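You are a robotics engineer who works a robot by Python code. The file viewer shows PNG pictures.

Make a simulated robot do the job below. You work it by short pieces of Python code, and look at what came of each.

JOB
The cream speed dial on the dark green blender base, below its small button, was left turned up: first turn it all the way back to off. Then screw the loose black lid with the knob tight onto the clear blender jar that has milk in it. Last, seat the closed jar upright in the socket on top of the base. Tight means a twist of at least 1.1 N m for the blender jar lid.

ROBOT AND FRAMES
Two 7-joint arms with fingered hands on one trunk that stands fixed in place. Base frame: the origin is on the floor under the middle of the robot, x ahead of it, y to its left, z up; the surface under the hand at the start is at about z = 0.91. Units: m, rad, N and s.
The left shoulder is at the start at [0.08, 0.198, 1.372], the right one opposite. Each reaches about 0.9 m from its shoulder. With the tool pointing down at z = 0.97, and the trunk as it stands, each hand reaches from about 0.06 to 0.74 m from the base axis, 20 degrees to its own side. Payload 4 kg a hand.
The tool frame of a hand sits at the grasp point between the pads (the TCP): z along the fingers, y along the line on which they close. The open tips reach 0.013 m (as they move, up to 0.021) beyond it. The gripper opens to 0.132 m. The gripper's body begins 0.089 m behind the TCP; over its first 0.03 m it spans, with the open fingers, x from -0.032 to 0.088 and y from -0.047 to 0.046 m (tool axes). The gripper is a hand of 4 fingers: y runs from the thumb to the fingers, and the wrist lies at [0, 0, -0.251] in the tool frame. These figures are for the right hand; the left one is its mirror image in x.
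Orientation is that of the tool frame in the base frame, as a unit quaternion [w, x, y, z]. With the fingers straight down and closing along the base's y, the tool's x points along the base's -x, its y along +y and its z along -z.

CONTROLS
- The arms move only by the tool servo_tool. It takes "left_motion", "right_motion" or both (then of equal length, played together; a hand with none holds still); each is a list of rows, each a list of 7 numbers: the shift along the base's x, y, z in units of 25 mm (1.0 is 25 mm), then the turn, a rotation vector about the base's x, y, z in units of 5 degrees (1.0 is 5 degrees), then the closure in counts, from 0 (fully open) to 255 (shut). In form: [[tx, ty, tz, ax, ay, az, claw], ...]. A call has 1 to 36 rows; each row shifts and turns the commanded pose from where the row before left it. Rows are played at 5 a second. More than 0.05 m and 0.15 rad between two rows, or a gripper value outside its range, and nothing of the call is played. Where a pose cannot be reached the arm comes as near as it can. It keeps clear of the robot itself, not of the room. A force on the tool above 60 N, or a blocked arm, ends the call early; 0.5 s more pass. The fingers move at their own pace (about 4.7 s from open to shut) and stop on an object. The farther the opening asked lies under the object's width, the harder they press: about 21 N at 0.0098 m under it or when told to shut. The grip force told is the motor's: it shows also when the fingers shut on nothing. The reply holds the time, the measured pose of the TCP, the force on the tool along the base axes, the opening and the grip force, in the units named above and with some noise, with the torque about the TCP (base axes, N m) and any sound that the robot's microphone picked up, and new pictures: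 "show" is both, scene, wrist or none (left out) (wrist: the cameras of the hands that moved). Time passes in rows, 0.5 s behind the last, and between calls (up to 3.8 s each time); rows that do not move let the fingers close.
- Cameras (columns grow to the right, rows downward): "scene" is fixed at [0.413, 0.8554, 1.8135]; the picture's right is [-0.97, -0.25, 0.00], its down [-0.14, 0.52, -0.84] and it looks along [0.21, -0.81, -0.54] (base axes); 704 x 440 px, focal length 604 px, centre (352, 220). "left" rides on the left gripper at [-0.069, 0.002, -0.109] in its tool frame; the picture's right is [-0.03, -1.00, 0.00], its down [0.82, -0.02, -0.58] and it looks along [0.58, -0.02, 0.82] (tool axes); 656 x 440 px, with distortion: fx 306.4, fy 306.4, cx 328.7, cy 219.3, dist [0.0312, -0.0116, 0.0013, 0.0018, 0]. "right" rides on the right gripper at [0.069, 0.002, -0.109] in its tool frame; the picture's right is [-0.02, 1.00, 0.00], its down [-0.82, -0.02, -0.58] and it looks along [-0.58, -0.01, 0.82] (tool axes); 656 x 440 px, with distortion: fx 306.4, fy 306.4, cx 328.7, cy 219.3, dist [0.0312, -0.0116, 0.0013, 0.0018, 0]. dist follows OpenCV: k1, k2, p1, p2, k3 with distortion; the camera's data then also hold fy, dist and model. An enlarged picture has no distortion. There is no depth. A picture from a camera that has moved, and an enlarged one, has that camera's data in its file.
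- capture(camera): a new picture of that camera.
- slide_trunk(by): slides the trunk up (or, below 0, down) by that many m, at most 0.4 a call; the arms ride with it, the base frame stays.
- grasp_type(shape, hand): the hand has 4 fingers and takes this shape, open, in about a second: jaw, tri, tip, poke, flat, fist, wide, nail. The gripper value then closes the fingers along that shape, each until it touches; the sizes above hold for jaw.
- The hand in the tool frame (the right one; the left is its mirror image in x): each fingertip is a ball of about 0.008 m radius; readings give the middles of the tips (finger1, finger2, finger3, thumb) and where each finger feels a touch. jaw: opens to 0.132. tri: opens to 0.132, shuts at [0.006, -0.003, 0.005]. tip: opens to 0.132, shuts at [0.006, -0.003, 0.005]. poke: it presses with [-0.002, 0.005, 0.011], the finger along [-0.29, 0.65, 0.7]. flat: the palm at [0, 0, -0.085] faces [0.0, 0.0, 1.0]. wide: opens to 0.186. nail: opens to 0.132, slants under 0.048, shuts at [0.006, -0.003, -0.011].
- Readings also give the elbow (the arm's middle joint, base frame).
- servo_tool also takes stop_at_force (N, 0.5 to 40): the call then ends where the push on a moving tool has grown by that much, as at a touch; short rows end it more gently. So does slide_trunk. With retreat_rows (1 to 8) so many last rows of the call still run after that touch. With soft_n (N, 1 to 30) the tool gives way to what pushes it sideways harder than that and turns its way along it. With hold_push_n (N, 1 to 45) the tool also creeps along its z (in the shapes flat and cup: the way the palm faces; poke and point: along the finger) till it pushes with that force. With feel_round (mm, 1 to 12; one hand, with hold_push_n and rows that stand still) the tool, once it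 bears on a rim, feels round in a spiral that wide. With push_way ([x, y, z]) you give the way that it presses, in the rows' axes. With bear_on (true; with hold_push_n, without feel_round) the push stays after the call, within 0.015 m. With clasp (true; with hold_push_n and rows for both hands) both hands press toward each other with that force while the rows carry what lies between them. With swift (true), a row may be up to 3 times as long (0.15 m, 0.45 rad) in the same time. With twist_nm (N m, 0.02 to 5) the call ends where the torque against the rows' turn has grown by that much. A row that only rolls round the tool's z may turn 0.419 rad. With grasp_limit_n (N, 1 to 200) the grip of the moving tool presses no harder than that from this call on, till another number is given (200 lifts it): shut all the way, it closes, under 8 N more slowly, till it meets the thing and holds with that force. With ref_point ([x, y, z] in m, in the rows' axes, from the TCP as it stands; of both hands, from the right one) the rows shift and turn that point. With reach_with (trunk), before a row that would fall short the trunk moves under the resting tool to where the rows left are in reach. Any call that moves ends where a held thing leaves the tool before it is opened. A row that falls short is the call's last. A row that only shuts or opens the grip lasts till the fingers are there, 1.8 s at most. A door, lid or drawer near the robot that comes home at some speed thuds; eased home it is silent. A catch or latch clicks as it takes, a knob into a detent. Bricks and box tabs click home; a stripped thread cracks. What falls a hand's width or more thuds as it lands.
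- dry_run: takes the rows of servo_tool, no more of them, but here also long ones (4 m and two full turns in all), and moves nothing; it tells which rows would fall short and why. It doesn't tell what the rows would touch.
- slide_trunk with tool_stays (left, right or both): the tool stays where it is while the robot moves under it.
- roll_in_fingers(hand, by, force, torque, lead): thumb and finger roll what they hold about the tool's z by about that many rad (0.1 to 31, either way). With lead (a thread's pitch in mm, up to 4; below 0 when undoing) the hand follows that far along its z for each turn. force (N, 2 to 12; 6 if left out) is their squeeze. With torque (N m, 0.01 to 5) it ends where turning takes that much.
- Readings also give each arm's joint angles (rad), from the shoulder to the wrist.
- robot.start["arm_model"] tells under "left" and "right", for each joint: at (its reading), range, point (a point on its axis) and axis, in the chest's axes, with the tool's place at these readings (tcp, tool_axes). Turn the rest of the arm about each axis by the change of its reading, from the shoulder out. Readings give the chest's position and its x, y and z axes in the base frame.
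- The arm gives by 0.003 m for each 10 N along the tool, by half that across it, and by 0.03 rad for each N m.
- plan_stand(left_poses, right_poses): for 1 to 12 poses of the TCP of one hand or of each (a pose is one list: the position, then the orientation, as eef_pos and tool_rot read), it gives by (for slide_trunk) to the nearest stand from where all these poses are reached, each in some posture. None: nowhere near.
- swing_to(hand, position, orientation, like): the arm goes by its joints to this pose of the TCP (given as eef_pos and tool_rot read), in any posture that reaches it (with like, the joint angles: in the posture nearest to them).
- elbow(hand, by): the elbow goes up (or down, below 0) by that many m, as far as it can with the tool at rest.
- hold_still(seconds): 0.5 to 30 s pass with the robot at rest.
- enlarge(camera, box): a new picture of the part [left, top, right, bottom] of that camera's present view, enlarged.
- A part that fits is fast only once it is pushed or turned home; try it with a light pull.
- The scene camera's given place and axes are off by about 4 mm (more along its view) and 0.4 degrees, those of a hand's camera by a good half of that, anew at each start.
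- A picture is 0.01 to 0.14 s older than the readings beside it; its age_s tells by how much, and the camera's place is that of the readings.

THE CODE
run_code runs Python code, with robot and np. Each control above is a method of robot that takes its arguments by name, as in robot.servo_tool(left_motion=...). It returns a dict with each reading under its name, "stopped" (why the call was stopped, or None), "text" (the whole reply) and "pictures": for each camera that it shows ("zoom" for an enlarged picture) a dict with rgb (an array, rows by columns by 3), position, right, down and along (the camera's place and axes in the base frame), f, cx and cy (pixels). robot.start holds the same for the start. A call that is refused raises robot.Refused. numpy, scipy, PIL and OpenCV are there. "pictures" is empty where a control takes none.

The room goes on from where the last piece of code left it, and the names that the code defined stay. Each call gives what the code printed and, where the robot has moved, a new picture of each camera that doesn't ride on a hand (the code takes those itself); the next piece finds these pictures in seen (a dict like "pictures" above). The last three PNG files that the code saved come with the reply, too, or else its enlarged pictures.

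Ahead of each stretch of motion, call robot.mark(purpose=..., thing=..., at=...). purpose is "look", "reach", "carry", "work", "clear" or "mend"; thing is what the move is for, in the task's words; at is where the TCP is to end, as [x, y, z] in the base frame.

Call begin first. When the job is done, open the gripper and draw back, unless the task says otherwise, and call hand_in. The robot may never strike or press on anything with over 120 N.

Request:
begin()

```text
The code runs in /workdir/runs/start0.
time: 0.0
left_eef_pos: [0.6313, 0.0827, 1.2267]
left_tool_rot: [0.0, -0.001, 1.0, -0.001]
left_wrist_force: [-0.1, -0.3, 0.7]
left_wrist_torque: [0.01, 0.01, 0.0]
left_width: 0.1318
left_grip_force: 0.0
left_shape: jaw
left_fingertips: [[-0.0188, 0.0748, 0.0052], [0.0184, 0.0738, 0.0044], [0.0181, -0.0741, 0.0053], [-0.0173, -0.0743, 0.0053]]
left_joint angles: [-0.209, 0.878, 1.15, 0.037, 1.864, 2.84, -2.637]
left_elbow: [0.3384, 0.1431, 1.3689]
right_eef_pos: [0.6825, -0.197, 1.104]
right_tool_rot: [0.001, 0.001, 1.0, 0.001]
right_wrist_force: [-0.6, 0.8, -0.3]
right_wrist_torque: [-0.02, 0.0, -0.01]
right_width: 0.1316
right_grip_force: 0.1
right_shape: jaw
right_fingertips: [[0.0174, 0.0741, 0.0048], [-0.018, 0.0741, 0.0052], [-0.0174, -0.0736, 0.0052], [0.0179, -0.0745, 0.0053]]
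right_joint angles: [0.0, 0.857, 0.515, 0.641, 2.025, 2.665, 0.454]
right_elbow: [0.3783, -0.1949, 1.2628]
trunk travel left (down, up): [-0.781, 0.059]
chest position: [0.0136, 0.0003, 1.3734]
chest axes: [[1.0, 0.0002, -0.0097], [-0.0002, 1.0, 0.0003], [0.0097, -0.0003, 1.0]]
at 0 s; pictures: scene
```

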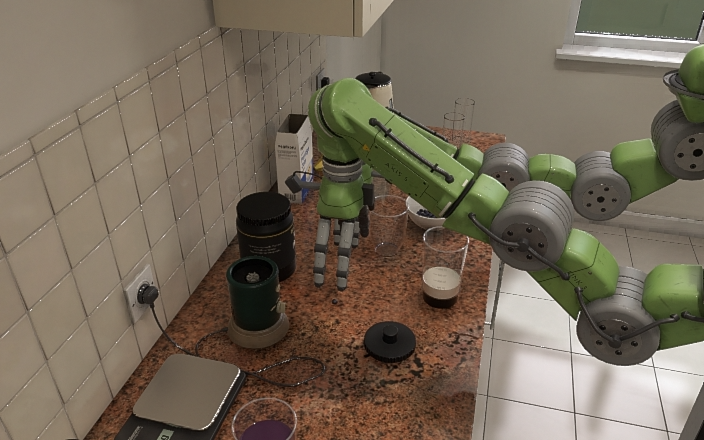

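```python
from PIL import Image
import json
print(robot.start.keys())
print(robot.start['arm_model'])
for k,v in robot.start['pictures'].items():
    print(k,{a:b for a,b in v.items() if a!='rgb'})
def save(p,name,s=1):
    im=Image.fromarray(p['rgb'])
    if s!=1: im=im.resize((int(im.width*s),int(im.height*s)),Image.LANCZOS)
    im.save(name)
L0=robot.capture(camera='left')['pictures']['left']
R0=robot.capture(camera='right')['pictures']['right']
print({a:b for a,b in L0.items() if a!='rgb'})
print({a:b for a,b in R0.items() if a!='rgb'})
save(L0,'L0.png',1.6);save(R0,'R0.png',1.6)
z=robot.enlarge(camera='scene',box=[200,180,490,390])
Z0=z['pictures']['zoom']
print({a:b for a,b in Z0.items() if a!='rgb'},Z0['rgb'].shape)
save(Z0,'Z0.png')
```

```text
dict_keys(['stopped', 'text', 'time', 'left_eef_pos', 'left_tool_rot', 'left_wrist_force', 'left_wrist_torque', 'left_width', 'left_grip_force', 'left_shape', 'left_fingertips', 'left_joint angles', 'left_elbow', 'right_eef_pos', 'right_tool_rot', 'right_wrist_force', 'right_wrist_torque', 'right_width', 'right_grip_force', 'right_shape', 'right_fingertips', 'right_joint angles', 'right_elbow', 'trunk travel left (down, up)', 'chest position', 'chest axes', 'pictures', 'arm_model'])
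{'left': {'at': [-0.20944, 0.8779, 1.15, 0.0363, 1.86454, 2.83965, -2.63719], 'range': [[-1.8675, 1.8675], [-1.15192, 2.16421], [-0.45379, 1.65806], [0.03491, 2.56563], [-2.86234, 2.86234], [-2.86234, 2.86234], [-3.00197, 3.00197]], 'point': [[0.0658, 0.1979, 0.1], [0.0667, 0.1979, 0.0], [0.1942, 0.171, -0.1061], [0.325, 0.143, 0.0017], [0.4256, 0.1216, 0.0172], [0.6034, 0.0836, 0.1172], [0.6047, 0.0836, 0.0472]], 'axis': [[-0.0097, 0.0003, 1.0], [-0.2079, -0.9781, -0.0017], [-0.2079, -0.9781, -0.0017], [-0.2079, -0.9781, -0.0017], [-0.8568, 0.183, -0.4821], [-0.7675, 0.4186, 0.4855], [-0.0188, 0.0009, 0.9998]], 'slides': [False, False, False, False, False, False, False], 'tcp': [0.6081, 0.0834, -0.1341], 'tool_axes': [[-0.9998, -0.0004, -0.0188], [-0.0003, 1.0, -0.0009], [0.0188, -0.0009, -0.9998]]}, 'right': {'at': [-0.00017, 0.85661, 0.51417, 0.64001, 2.02458, 2.66547, 0.45379], 'range': [[-1.8675, 1.8675], [-1.15192, 2.16421], [-0.45379, 1.65806], [0.03491, 2.56563], [-2.86234, 2.86234], [-2.86234, 2.86234], [-3.00197, 3.00197]], 'point': [[0.0658, -0.1971, 0.1001], [0.0667, -0.1971, 0.0001], [0.1947, -0.1972, -0.1087], [0.3664, -0.1971, -0.1051], [0.47, -0.1971, -0.0951], [0.6569, -0.1971, -0.0049], [0.6583, -0.197, -0.0749]], 'axis': [[0.0097, -0.0003, -1.0], [0.0001, -1.0, 0.0003], [0.0001, -1.0, 0.0003], [0.0001, -1.0, 0.0003], [0.9006, 0.0003, 0.4347], [0.7887, 0.3795, -0.4836], [0.0204, 0.0016, -0.9998]], 'slides': [False, False, False, False, False, False, False], 'tcp': [0.662, -0.1967, -0.2562], 'tool_axes': [[-0.9998, 0.0011, -0.0203], [0.0011, 1.0, 0.0016], [0.0204, 0.0016, -0.9998]]}}
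scene {'position': array([0.413 , 0.8554, 1.8135]), 'right': array([-0.9676, -0.2526,  0.    ]), 'down': array([-0.1369,  0.5246, -0.8403]), 'along': array([ 0.2122, -0.813 , -0.5421]), 'f': 604.4, 'cx': 352.0, 'cy': 220.0, 'age_s': 0.099}
right {'position': array([ 0.6146, -0.1953,  1.2132]), 'right': array([0.0258, 0.9997, 0.004 ]), 'down': array([ 0.8155, -0.0235,  0.5783]), 'along': array([ 0.5782, -0.0117, -0.8159]), 'f': 306.4, 'cx': 328.7, 'cy': 219.3, 'fy': 306.4, 'dist': array([ 0.0312, -0.0116,  0.0013,  0.0018,  0.    ]), 'model': 'radial', 'age_s': 0.018}
left {'position': array([0.7012, 0.0845, 1.3363]), 'right': array([ 2.570e-02, -9.997e-01, -8.000e-04]), 'down': array([-0.8159, -0.0214,  0.5778]), 'along': array([-0.5776, -0.0142, -0.8162]), 'f': 306.4, 'cx': 328.7, 'cy': 219.3, 'fy': 306.4, 'dist': array([ 0.0312, -0.0116,  0.0013,  0.0018,  0.    ]), 'model': 'radial', 'age_s': 0.015}
{'position': array([0.7012, 0.0845, 1.3363]), 'right': array([ 2.570e-02, -9.997e-01, -8.000e-04]), 'down': array([-0.8159, -0.0214,  0.5778]), 'along': array([-0.5776, -0.0142, -0.8162]), 'f': 306.4, 'cx': 328.7, 'cy': 219.3, 'fy': 306.4, 'dist': array([ 0.0312, -0.0116,  0.0013,  0.0018,  0.    ]), 'model': 'radial', 'age_s': 0.015}
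{'position': array([ 0.6146, -0.1953,  1.2132]), 'right': array([0.0258, 0.9997, 0.004 ]), 'down': array([ 0.8155, -0.0235,  0.5783]), 'along': array([ 0.5782, -0.0117, -0.8159]), 'f': 306.4, 'cx': 328.7, 'cy': 219.3, 'fy': 306.4, 'dist': array([ 0.0312, -0.0116,  0.0013,  0.0018,  0.    ]), 'model': 'radial', 'age_s': 0.018}
{'position': array([0.413 , 0.8554, 1.8135]), 'right': array([-0.9676, -0.2526,  0.    ]), 'down': array([-0.1369,  0.5246, -0.8403]), 'along': array([ 0.2122, -0.813 , -0.5421]), 'f': 1266.5, 'cx': 366.7, 'cy': 83.8, 'age_s': 0.099} (440, 704, 3)
at 0 s; pictures: L0.png, R0.png, Z0.png
```

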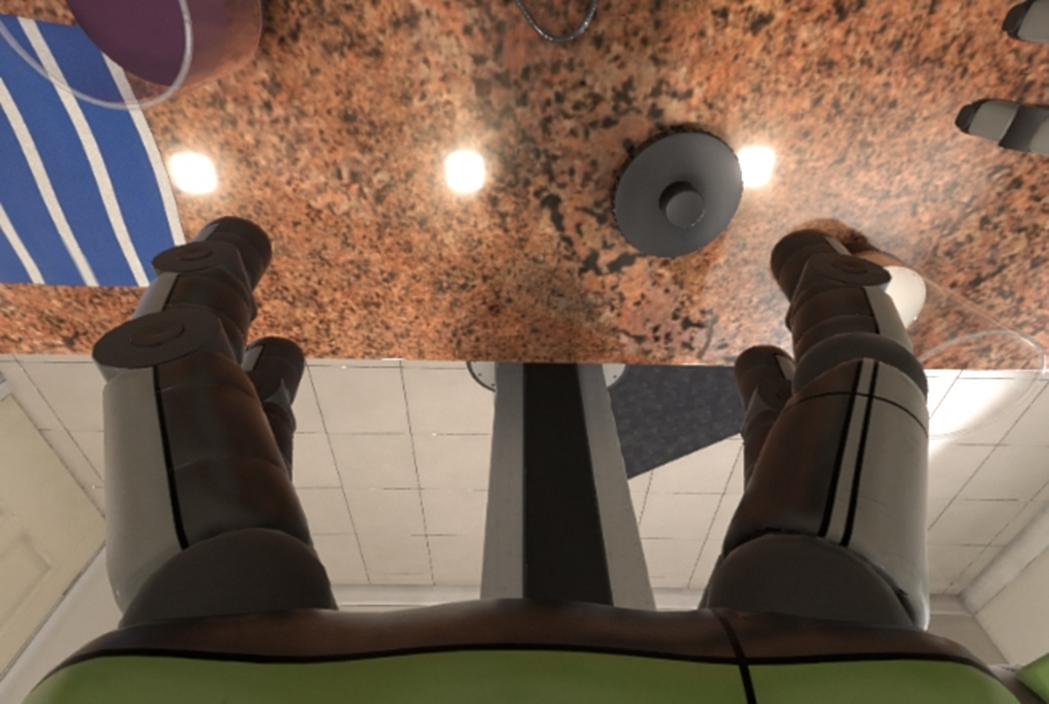

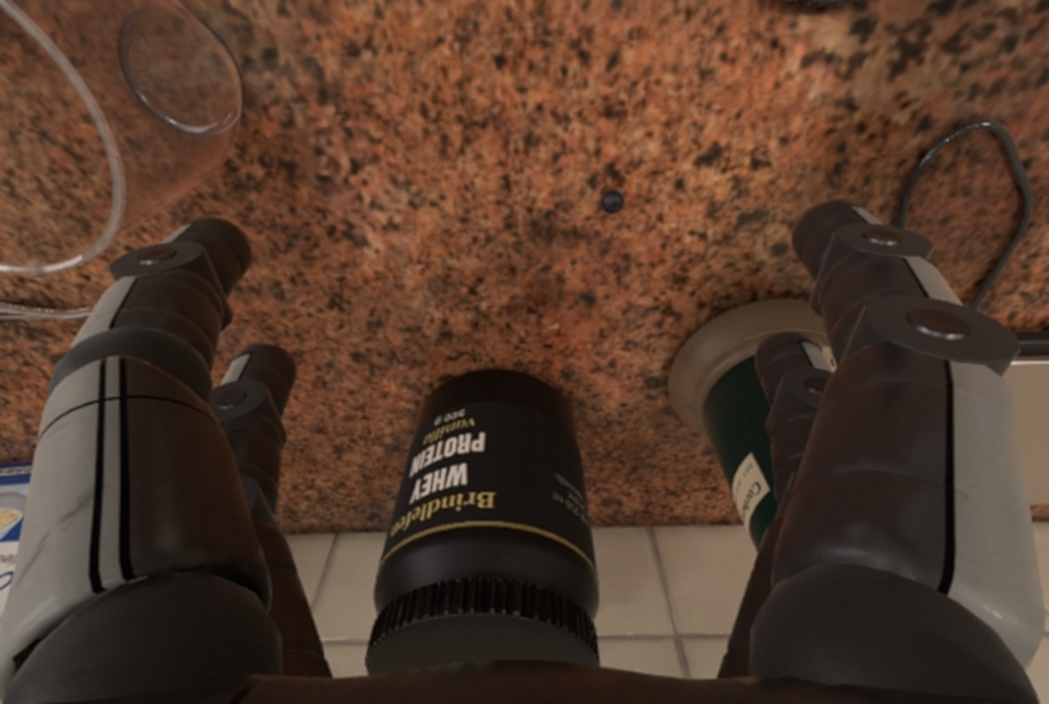

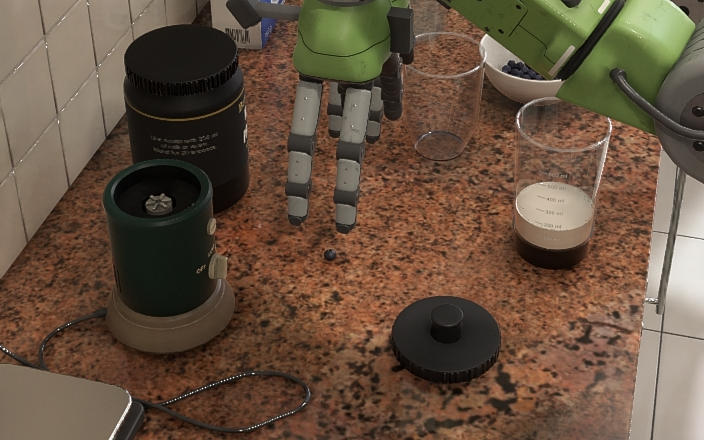

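```python
Zb=robot.enlarge(camera='scene',box=[190,250,350,350])['pictures']['zoom'];save(Zb,'Zb.png',1.6)
Zl=robot.enlarge(camera='scene',box=[330,303,450,378])['pictures']['zoom'];save(Zl,'Zl.png',1.6)
Zj=robot.enlarge(camera='scene',box=[365,218,525,318])['pictures']['zoom'];save(Zj,'Zj.png',1.6)
for p in (Zb,Zl,Zj): print({a:b for a,b in p.items() if a!='rgb'},p['rgb'].shape)
```

```text
{'position': array([0.413 , 0.8554, 1.8135]), 'right': array([-0.9676, -0.2526,  0.    ]), 'down': array([-0.1369,  0.5246, -0.8403]), 'along': array([ 0.2122, -0.813 , -0.5421]), 'f': 2659.6, 'cx': 712.8, 'cy': -132.0, 'age_s': 0.099} (440, 704, 3)
{'position': array([0.413 , 0.8554, 1.8135]), 'right': array([-0.9676, -0.2526,  0.    ]), 'down': array([-0.1369,  0.5246, -0.8403]), 'along': array([ 0.2122, -0.813 , -0.5421]), 'f': 3546.1, 'cx': 129.1, 'cy': -486.9, 'age_s': 0.099} (440, 704, 3)
{'position': array([0.413 , 0.8554, 1.8135]), 'right': array([-0.9676, -0.2526,  0.    ]), 'down': array([-0.1369,  0.5246, -0.8403]), 'along': array([ 0.2122, -0.813 , -0.5421]), 'f': 2659.6, 'cx': -57.2, 'cy': 8.8, 'age_s': 0.099} (440, 704, 3)
at 0 s; pictures: Zb.png, Zl.png, Zj.png
```

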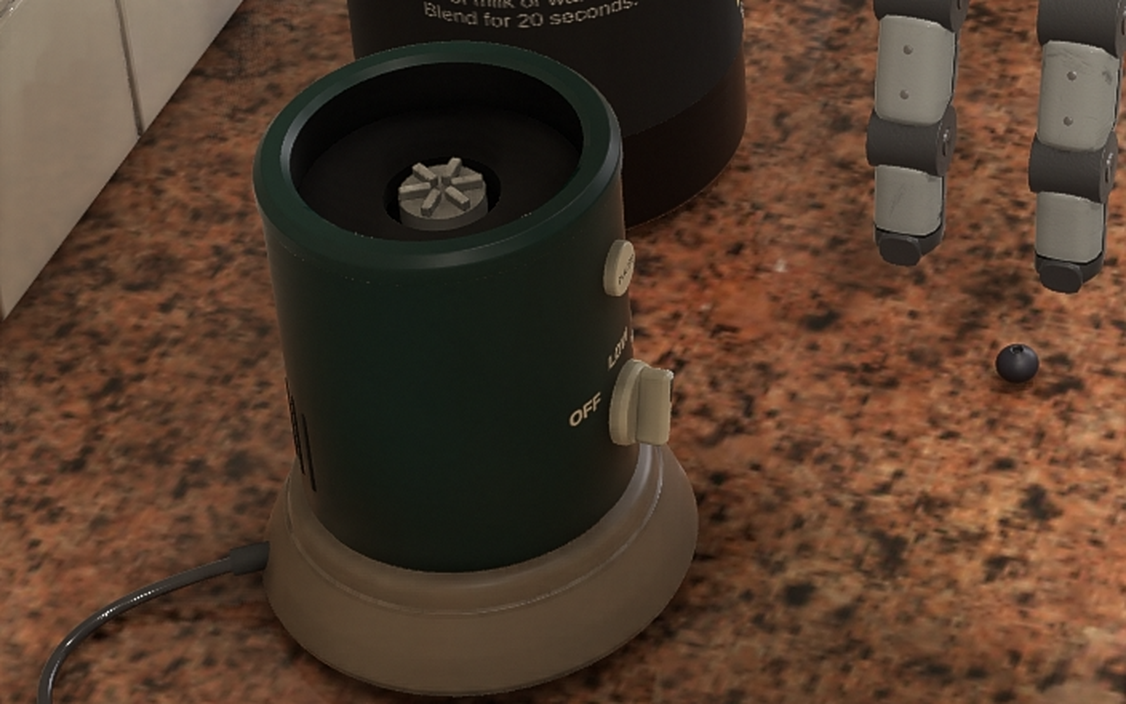

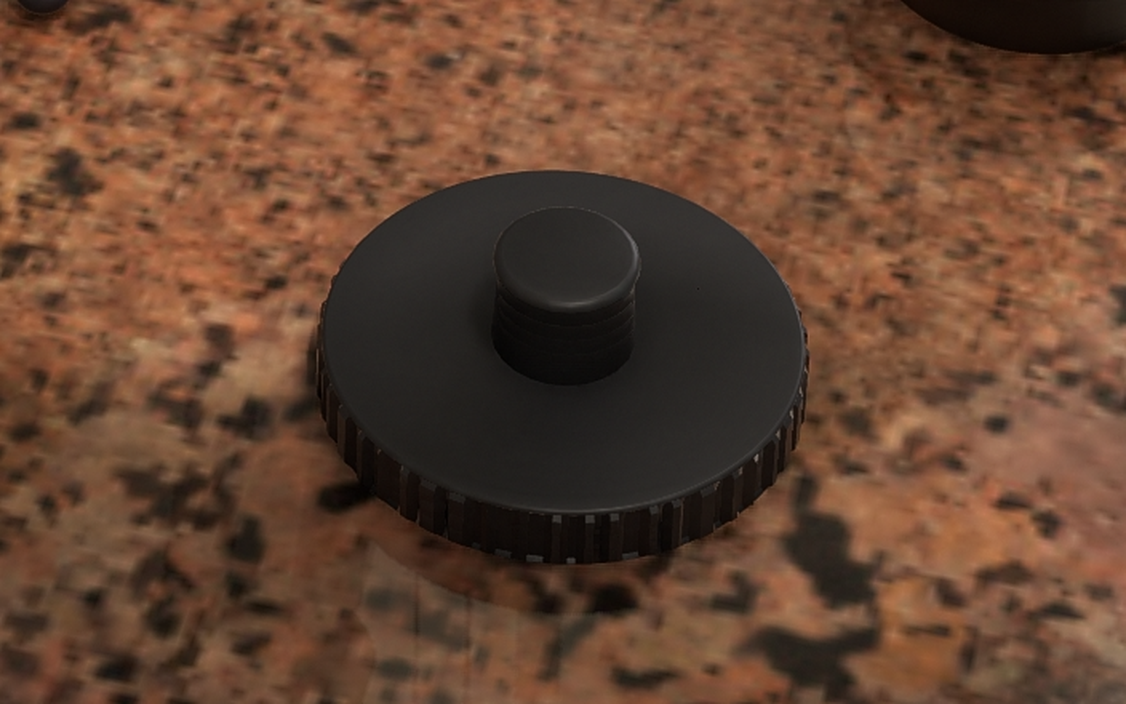

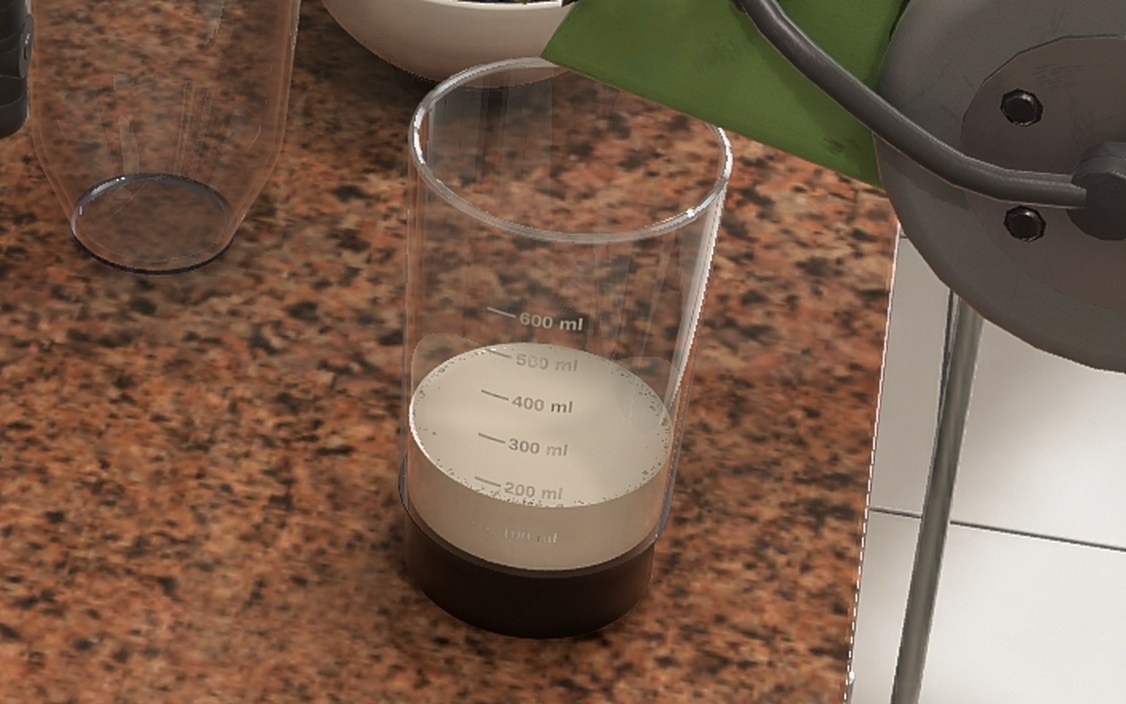

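```python
ZL1=robot.enlarge(camera='left',box=[350,70,500,170])['pictures']['zoom'];save(ZL1,'ZL1.png',1.6)
ZL2=robot.enlarge(camera='left',box=[446,125,656,265])['pictures']['zoom'];save(ZL2,'ZL2.png',1.6)
ZR1=robot.enlarge(camera='right',box=[370,170,640,350])['pictures']['zoom'];save(ZR1,'ZR1.png',1.6)
for p in (ZL1,ZL2,ZR1): print({a:b for a,b in p.items() if a!='rgb'},p['rgb'].shape)
```

```text
{'position': array([0.7012, 0.0845, 1.3363]), 'right': array([ 2.570e-02, -9.997e-01, -8.000e-04]), 'down': array([-0.8159, -0.0214,  0.5778]), 'along': array([-0.5776, -0.0142, -0.8162]), 'f': 1355.5, 'cx': -93.2, 'cy': 658.4, 'age_s': 0.015} (444, 656, 3)
{'position': array([0.7012, 0.0845, 1.3363]), 'right': array([ 2.570e-02, -9.997e-01, -8.000e-04]), 'down': array([-0.8159, -0.0214,  0.5778]), 'along': array([-0.5776, -0.0142, -0.8162]), 'f': 978.0, 'cx': -366.8, 'cy': 298.9, 'age_s': 0.015} (444, 656, 3)
{'position': array([ 0.6146, -0.1953,  1.2132]), 'right': array([0.0258, 0.9997, 0.004 ]), 'down': array([ 0.8155, -0.0235,  0.5783]), 'along': array([ 0.5782, -0.0117, -0.8159]), 'f': 760.0, 'cx': -99.6, 'cy': 122.1, 'age_s': 0.018} (444, 656, 3)
at 0 s; pictures: ZL1.png, ZL2.png, ZR1.png
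```

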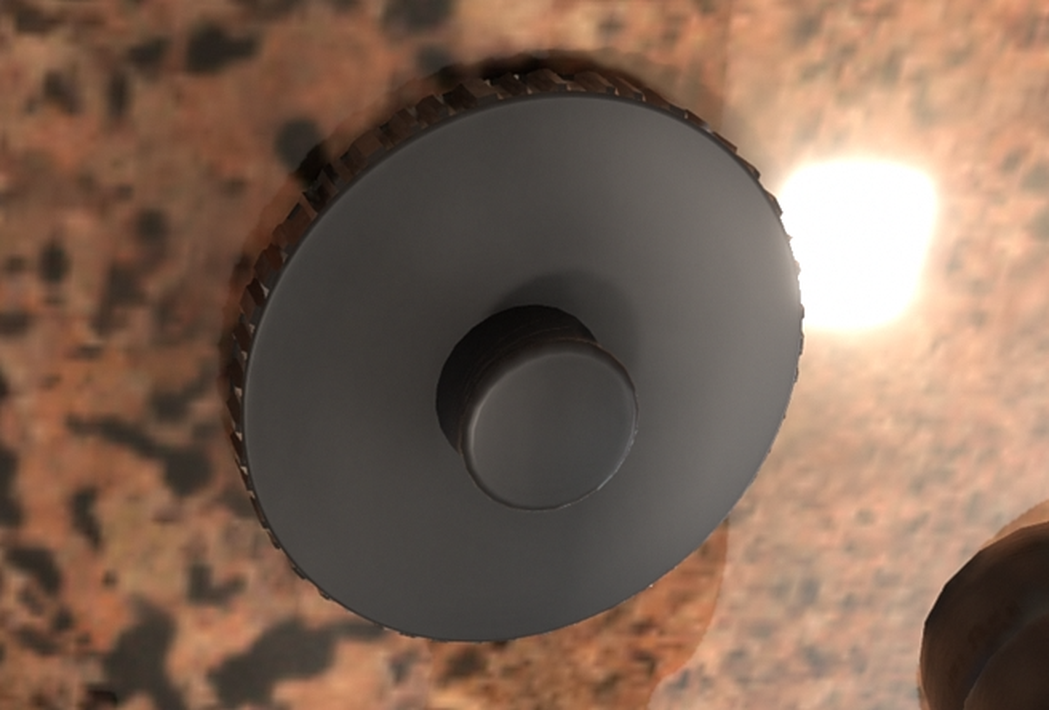

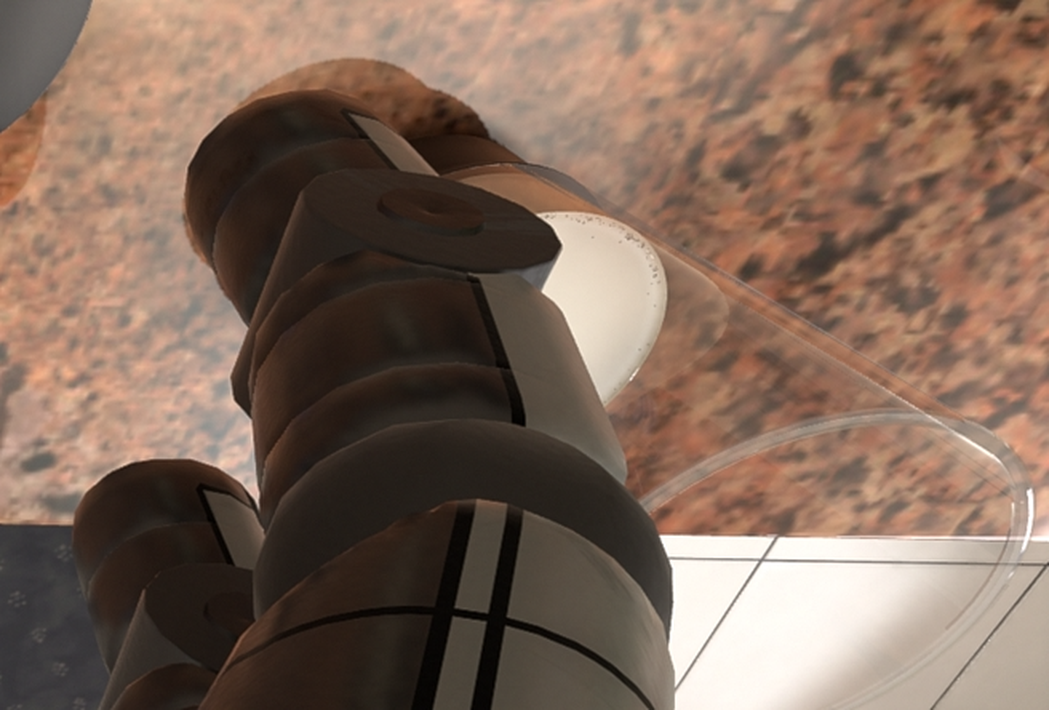

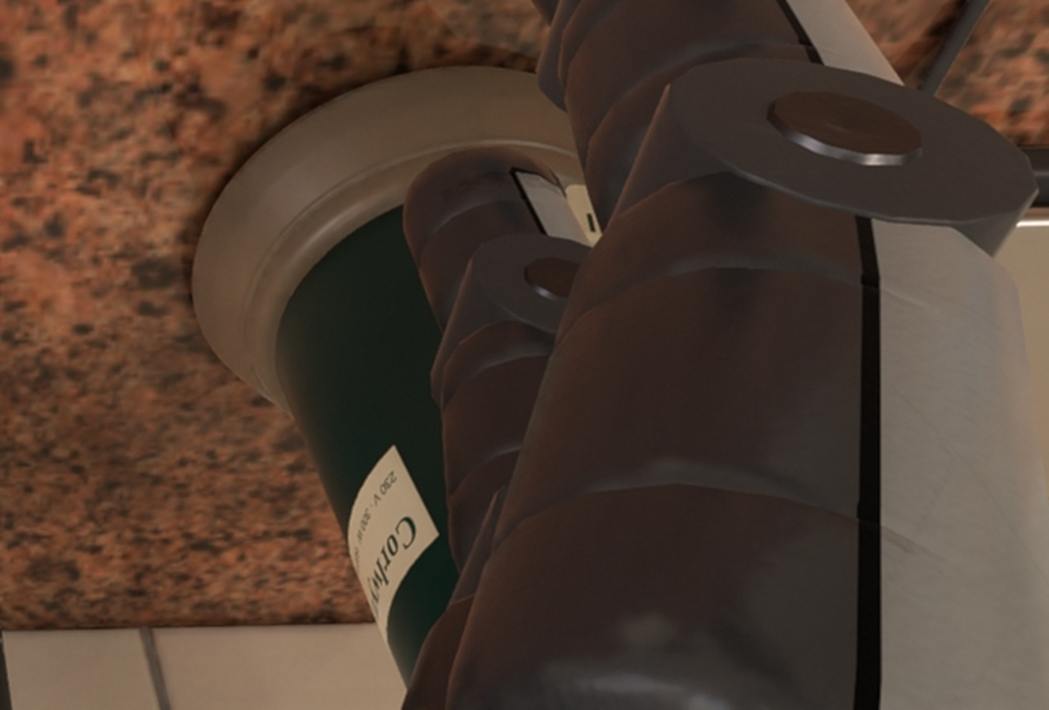

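```python
import cv2
from scipy.optimize import least_squares
from scipy.spatial.transform import Rotation as Rot, Slerp
np.set_printoptions(precision=4,suppress=True,linewidth=160)
def camR(p):
    M=np.array([p['right'],p['down'],p['along']],float).T
    U,_,Vt=np.linalg.svd(M); return U@Vt
def ray(p,uv,s=1.0):
    u,v=np.array(uv,float)/s
    if 'dist' in p:
        K=np.array([[p['f'],0,p['cx']],[0,p['fy'],p['cy']],[0,0,1]])
        x,y=cv2.undistortPoints(np.array([[[u,v]]]),K,np.array(p['dist']))[0,0]
    else: x,y=(u-p['cx'])/p['f'],(v-p['cy'])/p['f']
    d=camR(p)@np.array([x,y,1]); return np.array(p['position'],float),d/np.linalg.norm(d)
def proj(p,P,s=1.0):
    P=np.atleast_2d(P); c=(P-p['position'])@camR(p)
    if 'dist' in p:
        K=np.array([[p['f'],0,p['cx']],[0,p['fy'],p['cy']],[0,0,1]])
        uv=cv2.projectPoints(c,np.zeros(3),np.zeros(3),K,np.array(p['dist']))[0][:,0]
    else: uv=c[:,:2]/c[:,2:]*p['f']+[p['cx'],p['cy']]
    return uv*s
def onz(p,uv,z,s=1.0):
    o,d=ray(p,uv,s); return o+d*(z-o[2])/d[2]
def tri(obs):
    A=np.zeros((3,3));b=np.zeros(3);rs=[ray(*o) for o in obs]
    for o,d in rs:
        M=np.eye(3)-np.outer(d,d);A+=M;b+=M@o
    P=np.linalg.solve(A,b)
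    return P,[np.linalg.norm(np.cross(P-o,d)) for o,d in rs]
def circ(c,r,n=720):
    t=np.linspace(0,2*np.pi,n);return np.c_[c[0]+r*np.cos(t),c[1]+r*np.sin(t),np.full(n,c[2])]
def fitc(obs,x0,z=None):
    def res(x):
        zz=x[3] if z is None else z
        out=[]
        for p,pts,s in obs:
            for q in pts:
                P=onz(p,q,zz,s); out.append(np.hypot(P[0]-x[0],P[1]-x[1])-x[2])
        return np.array(out)
    r=least_squares(res,x0 if z is None else x0[:3]); return r.x,np.std(r.fun)
lid_s=[(555,170),(440,188),(360,240),(324,330),(350,420),(440,487),(570,513),(700,483),(780,415),(804,345),(770,255),(680,192)]
lid_l=[(560,96),(430,130),(315,222),(252,350),(247,450),(290,560),(380,627),(480,641),(620,602),(740,500),(800,350),(785,225),(700,125)]
print('lid top',fitc([(Zl,lid_s,1.6),(ZL1,lid_l,1.6)],[.5,-.1,.05,.93]))
kn_s=[(566,207),(515,224),(495,260),(515,297),(568,312),(620,296),(640,260),(620,224)]
kn_l=[(565,339),(495,365),(462,430),(480,485),(540,510),(605,480),(637,415),(615,358)]
print('knob top',fitc([(Zl,kn_s,1.6),(ZL1,kn_l,1.6)],[.5,-.1,.015,.95]))
jr_s=[(540,57),(470,70),(425,100),(409,140),(425,183),(490,224),(590,242),(670,230),(720,195),(732,160),(720,125)]
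jr_l=[(642,500),(700,462),(780,425),(880,409),(960,420),(1015,455),(1034,510),(1020,570),(960,650)]
print('jar rim',fitc([(Zj,jr_s,1.6),(ZL2,jr_l,1.6)],[.45,-.25,.05,1.08]))
mk_s=[(410,412),(440,365),(535,343),(620,362),(671,430),(640,485),(550,507),(460,483)]
mk_l=[(540,213),(590,213),(640,236),(666,290),(652,350),(610,402)]
print('milk',fitc([(Zj,mk_s,1.6),(ZL2,mk_l,1.6)],[.45,-.25,.05,.98]))
bs_s=[(266,590),(290,642),(360,683),(450,695),(550,680),(640,630),(690,565),(698,520)]
bs_r=[(530,71),(450,67),(350,92),(260,145),(205,220),(193,280),(210,345),(245,382)]
print('base foot',fitc([(Zb,bs_s,1.6),(ZR1,bs_r,1.6)],[.8,0,.07,.91]))
print('berry',tri([(Zb,(1017,364),1.6),(R0,(611,201),1.6)]))
```

```text
lid top (array([ 0.5702, -0.0447,  0.0521,  0.9352]), np.float64(0.0022158430431913363))
knob top (array([ 0.5701, -0.0446,  0.0159,  0.9574]), np.float64(0.002336848434711575))
jar rim (array([ 0.4903, -0.2199,  0.0491,  1.0771]), np.float64(0.005336302109008545))
milk (array([ 0.4904, -0.2153,  0.0411,  0.977 ]), np.float64(0.004605842216278002))
base foot (array([ 0.8503, -0.0262,  0.0658,  0.9198]), np.float64(0.0007400425923339773))
berry (array([ 0.7143, -0.1455,  0.92  ]), [np.float64(0.0008686917393965815), np.float64(0.0008686917393967048)])
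at 0 s; pictures: none, as the robot has not moved
```

```python
def rect(p,z,x0=0.35,x1=1.0,y0=-0.5,y1=0.4,res=0.001):
    xs=np.arange(x1,x0,-res);ys=np.arange(y1,y0,-res)
    X,Y=np.meshgrid(xs,ys,indexing='ij')
    P=np.c_[X.ravel(),Y.ravel(),np.full(X.size,z)]
    c=(P-p['position'])@camR(p)
    x=c[:,0]/c[:,2];y=c[:,1]/c[:,2]
    bad=(c[:,2]<0.02)|(x*x+y*y>2.2)
    if 'dist' in p:
        k1,k2,p1,p2,_=p['dist'];r2=x*x+y*y;f=1+k1*r2+k2*r2*r2
        x,y=x*f+2*p1*x*y+p2*(r2+2*x*x),y*f+p1*(r2+2*y*y)+2*p2*x*y
    u=x*p['f']+p['cx'];v=y*p['f']+p['cy'];u[bad]=-10
    return cv2.remap(p['rgb'],(u-0.5).reshape(X.shape).astype('f4'),(v-0.5).reshape(X.shape).astype('f4'),cv2.INTER_LINEAR)
Zw=robot.enlarge(camera='scene',box=[150,190,550,440])['pictures']['zoom']
a=rect(Zw,0.912);b=rect(L0,0.912);c=rect(R0,0.912)
Image.fromarray(a).save('a.png');Image.fromarray(b).save('b.png');Image.fromarray(c).save('c.png')
print(robot.capture(camera='left')['text'])
```

```text
taken
at 0 s; pictures: a.png, b.png, c.png
```

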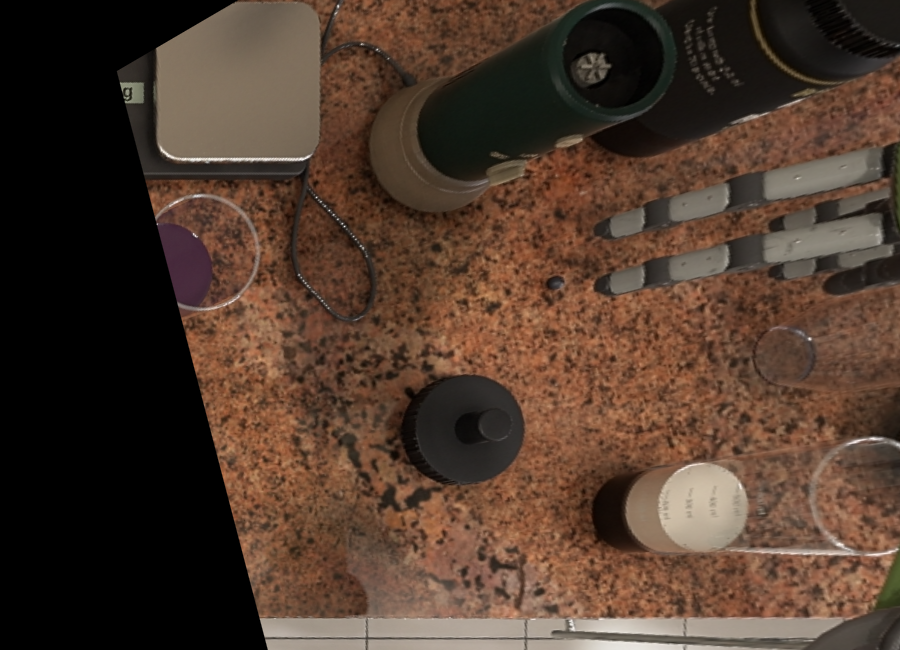

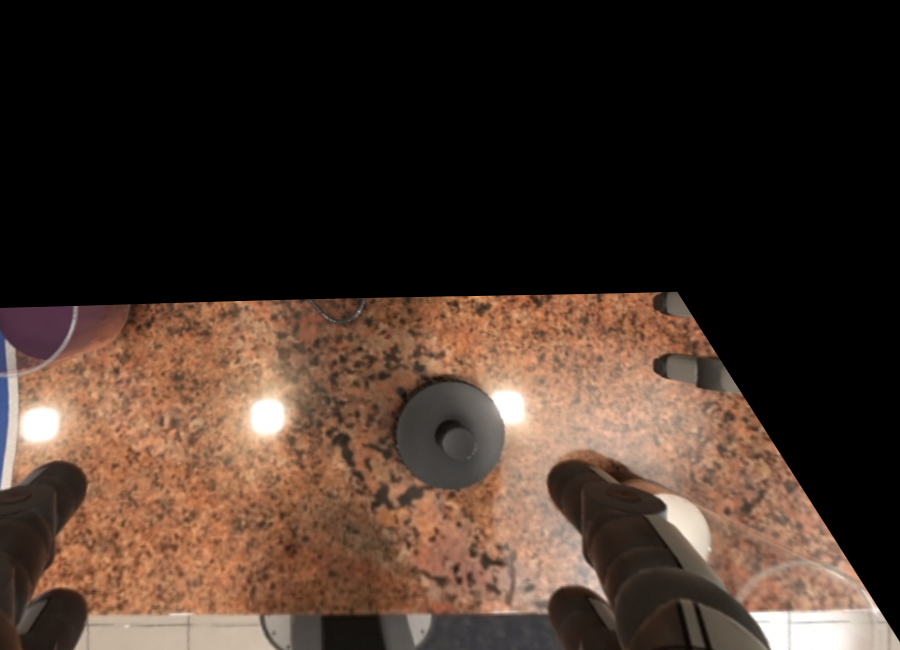

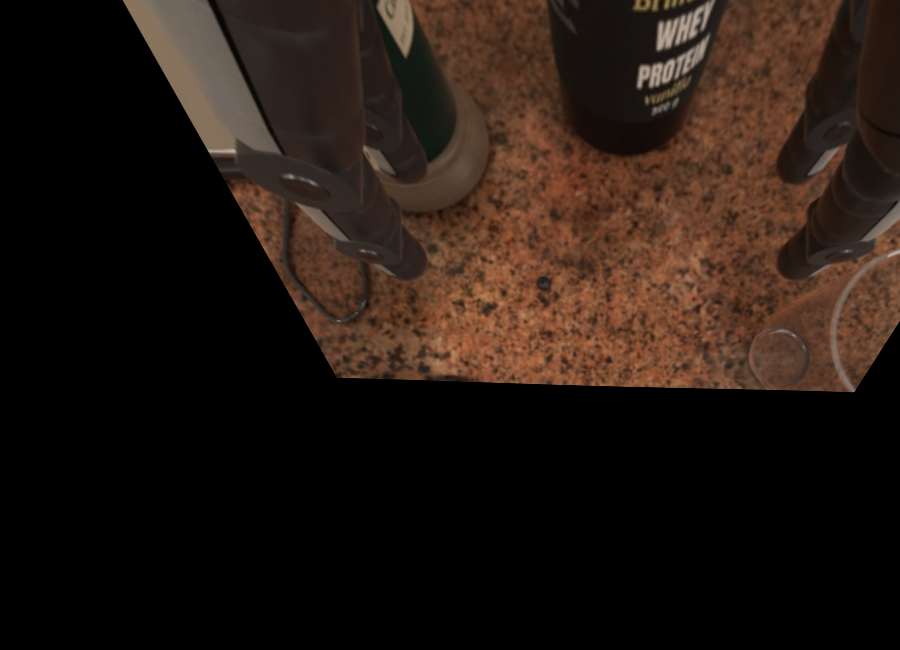

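```python
def hp(im):
    g=cv2.cvtColor(im,cv2.COLOR_RGB2GRAY).astype('f4')
    return cv2.GaussianBlur(g,(0,0),1.2)-cv2.GaussianBlur(g,(0,0),6)
def match(pa,pb,z=0.912,w=18,sr=14,step=18,thr=0.7,x0=0.35,x1=1.0,y0=-0.5,y1=0.4):
    ia=rect(pa,z,x0,x1,y0,y1);ib=rect(pb,z,x0,x1,y0,y1);A=hp(ia);B=hp(ib)
    va=ia.sum(2)>0;vb=ib.sum(2)>0;out=[]
    for i in range(w+sr,A.shape[0]-w-sr,step):
        for j in range(w+sr,A.shape[1]-w-sr,step):
            if x1-i*.001<0.405: continue
            if not(va[i-w-4:i+w+4,j-w-4:j+w+4].all() and vb[i-w-8:i+w+8,j-w-8:j+w+8].all()):continue
            T=A[i-w:i+w+1,j-w:j+w+1]
            if T.std()<3: continue
            r=cv2.matchTemplate(B[i-w-sr:i+w+sr+1,j-w-sr:j+w+sr+1],T,cv2.TM_CCOEFF_NORMED)
            _,m,_,(u,v)=cv2.minMaxLoc(r)
            if m<thr or u in(0,2*sr) or v in(0,2*sr) or r.shape!=(2*sr+1,2*sr+1):continue
            du=(r[v,u-1]-r[v,u+1])/(2*(r[v,u-1]-2*m+r[v,u+1]));dv=(r[v-1,u]-r[v+1,u])/(2*(r[v-1,u]-2*m+r[v+1,u]))
            Pa=np.array([x1-i*.001,y1-j*.001,z]);Pb=Pa-np.array([v+dv-sr,u+du-sr,0])*.001
            out.append((proj(pa,Pa)[0],proj(pb,Pb)[0],Pa,Pb-Pa,m))
    return out
def corr(p,x):
    q=dict(p);R=camR(p);R2=R@Rot.from_rotvec(x[3:6]).as_matrix()
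    q['position']=np.array(p['position'])+R@x[:3];q['right'],q['down'],q['along']=R2.T;return q
def rays(p,uv):
    uv=np.array(uv,float)
    if 'dist' in p:
        K=np.array([[p['f'],0,p['cx']],[0,p['fy'],p['cy']],[0,0,1]])
        xy=cv2.undistortPoints(uv[:,None,:],K,np.array(p['dist']))[:,0]
    else: xy=(uv-[p['cx'],p['cy']])/p['f']
    return np.c_[xy,np.ones(len(xy))]
def onzs(p,c,z):
    d=c@camR(p).T;o=p['position'];return o+d*((z-o[2])/d[:,2])[:,None]
views={'S':('scene',Zw),'L0':('left',L0),'R0':('right',R0)}
M={}
for a,b in[('S','L0'),('S','R0'),('L0','R0')]:
    m=match(views[a][1],views[b][1]);M[a,b]=m
    print(a,b,len(m),np.mean([k[3] for k in m],0),np.std([k[3] for k in m],0))
def bundle():
    names=[n for n in views if views[n][0]!='scene'];ci={'scene':0,'left':1,'right':2}
    pre={k:(rays(views[k[0]][1],[q[0] for q in m]),rays(views[k[1]][1],[q[1] for q in m])) for k,m in M.items() if len(m)}
    def cam(n,x):
        c,p=views[n];e=x[1+6*ci[c]:7+6*ci[c]].copy()
        if n in names: i=names.index(n);e=e+x[19+6*i:25+6*i]
        return corr(p,e)
    sig=np.r_[0.005,[.004,.004,.008],[.006]*3,([.002]*3+[.0035]*3)*2,([.0004]*3+[.0012]*3)*len(names)]
    def res(x):
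        o=[x/sig];C={n:cam(n,x) for n in views}
        for (a,b),(ca,cb) in pre.items():
            e=(onzs(C[a],ca,.91+x[0])-onzs(C[b],cb,.91+x[0]))[:,:2].ravel()/0.0005
            o.append(np.sign(e)*np.sqrt(np.log1p(e*e)))
        return np.concatenate(o)
    r=least_squares(res,np.zeros(len(sig)),x_scale=sig)
    sd=np.sqrt(np.diag(np.linalg.inv(r.jac.T@r.jac)))
    x=r.x
    print('z',.91+x[0],sd[0],'rms',np.std(r.fun[len(sig):])*.5,'mm')
    for c,i in ci.items():print(c,x[1+6*i:7+6*i],sd[1+6*i:7+6*i])
    return .91+x[0],{c:x[1+6*i:7+6*i] for c,i in ci.items()},{n:x[19+6*i:25+6*i] for i,n in enumerate(names)}
ZT,CC,PV=bundle()
cs=lambda p:corr(p,CC['scene']);cl=lambda p:corr(p,CC['left']);cr=lambda p:corr(p,CC['right'])
def report():
    print('lid top',fitc([(cs(Zl),lid_s,1.6),(cl(ZL1),lid_l,1.6)],[.5,-.1,.05,.93]))
    print('knob top',fitc([(cs(Zl),kn_s,1.6),(cl(ZL1),kn_l,1.6)],[.5,-.1,.015,.95]))
    print('jar rim',fitc([(cs(Zj),jr_s,1.6),(cl(ZL2),jr_l,1.6)],[.45,-.25,.05,1.08]))
    print('milk',fitc([(cs(Zj),mk_s,1.6),(cl(ZL2),mk_l,1.6)],[.45,-.25,.05,.98]))
    print('base foot',fitc([(cs(Zb),bs_s,1.6),(cr(ZR1),bs_r,1.6)],[.8,0,.07,.91]))
    print('berry',tri([(cs(Zb),(1017,364),1.6),(cr(R0),(611,201),1.6)]))
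report()
```

```text
S L0 236 [0.001  0.0079 0.    ] [0.0015 0.0025 0.    ]
S R0 176 [-0.0008  0.0042  0.    ] [0.0004 0.0005 0.    ]
L0 R0 43 [-0.0003 -0.0071  0.    ] [0.0004 0.0019 0.    ]
z 0.9107412583177499 0.0022983323535824907 rms 0.15454765250229044 mm
scene [ 0.0016 -0.0011  0.0037 -0.0049 -0.0011 -0.0011] [0.0022 0.0015 0.0058 0.0006 0.0018 0.0012]
left [ 0.0011  0.0022 -0.0028 -0.0003  0.0013  0.0031] [0.0015 0.0014 0.0014 0.0015 0.0017 0.0019]
right [ 0.0015 -0.0018  0.0033  0.0026  0.0022  0.0012] [0.0017 0.0015 0.0014 0.0014 0.0017 0.0019]
lid top (array([ 0.5679, -0.0489,  0.0528,  0.9269]), np.float64(0.0005449454680834987))
knob top (array([-177.6856, -131.662 ,  221.8021,    1.4233]), np.float64(0.004043225470521525))
jar rim (array([ 0.4873, -0.2232,  0.0492,  1.0741]), np.float64(0.0008268430711390641))
milk (array([ 0.4875, -0.2233,  0.0415,  0.9676]), np.float64(0.0005821395722340686))
base foot (array([ 0.8492, -0.0238,  0.0659,  0.9162]), np.float64(0.0005384133996087893))
berry (array([ 0.7137, -0.1431,  0.9156]), [np.float64(0.00037523246979072875), np.float64(0.00037523246979056265)])
at 0 s; pictures: none, as the robot has not moved
```

```python
print('knob top',fitc([(cs(Zl),kn_s,1.6),(cl(ZL1),kn_l,1.6)],[.568,-.049,.015,.95]))
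def fitax(p,pts,s,xy,z0):
    # height at which the circle's centre lies on the axis xy
    def f(z):
        x,sd=fitc([(p,pts,s)],[xy[0],xy[1],.04],z=z[0]);return x[:2]-xy
    r=least_squares(f,[z0],diff_step=1e-3);x,sd=fitc([(p,pts,s)],[xy[0],xy[1],.04],z=r.x[0]);return r.x,x,sd
BX=np.array([.8492,-.0238]);JX=np.array([.4873,-.2232]);LX=np.array([.5679,-.0489])
sock=[(290,165),(310,112),(370,73),(440,62),(520,72),(570,105),(584,145),(560,200),(500,232),(430,241),(350,232),(305,200)]
print('socket',fitax(cs(Zb),sock,1.6,BX,1.07))
outer=[(254,180),(270,225),(330,262),(420,271),(520,258),(590,215),(622,150)]
print('outer',fitax(cs(Zb),outer,1.6,BX,1.07))
floor=[(300,190),(330,148),(380,120),(440,110),(510,117),(560,140)]
print('floor',fitax(cs(Zb),floor,1.6,BX,1.05))
jf=[(404,560),(425,602),(470,629),(530,638),(590,630),(635,605),(650,580)]
print('jar foot',fitax(cs(Zj),jf,1.6,JX,.91))
jt=[(408,515),(440,550),(490,573),(540,578),(600,571),(650,543)]
print('jar collar top',fitax(cs(Zj),jt,1.6,JX,.93))
lb=[(325,420),(360,480),(440,535),(560,564),(660,552),(740,515),(795,450)]
print('lid bottom',fitax(cs(Zl),lb,1.6,LX,.91))
Zd=robot.enlarge(camera='scene',box=[250,278,310,322])['pictures']['zoom'];save(Zd,'Zd.png',1.6)
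Zd2=robot.enlarge(camera='right',box=[485,195,555,245])['pictures']['zoom'];save(Zd2,'Zd2.png',1.6)
save(robot.start['pictures']['scene'],'S.png',2)
```

```text
knob top (array([ 0.5678, -0.0489,  0.016 ,  0.949 ]), np.float64(0.00046772384289939294))
socket (array([1.0654]), array([ 0.8486, -0.0241,  0.042 ]), np.float64(0.0010481589939547002))
outer (array([1.0626]), array([ 0.8484, -0.0242,  0.0522]), np.float64(0.0007890317179563259))
floor (array([1.0495]), array([ 0.8498, -0.0235,  0.0402]), np.float64(0.000518630199604108))
jar foot (array([0.9123]), array([ 0.488 , -0.2231,  0.0401]), np.float64(0.0007775653665140742))
jar collar top (array([0.939]), array([ 0.4881, -0.2231,  0.0423]), np.float64(0.0004814309777704484))
lid bottom (array([0.9123]), array([ 0.5674, -0.049 ,  0.0538]), np.float64(0.00011403479753812784))
at 0 s; pictures: Zd.png, Zd2.png, S.png
```

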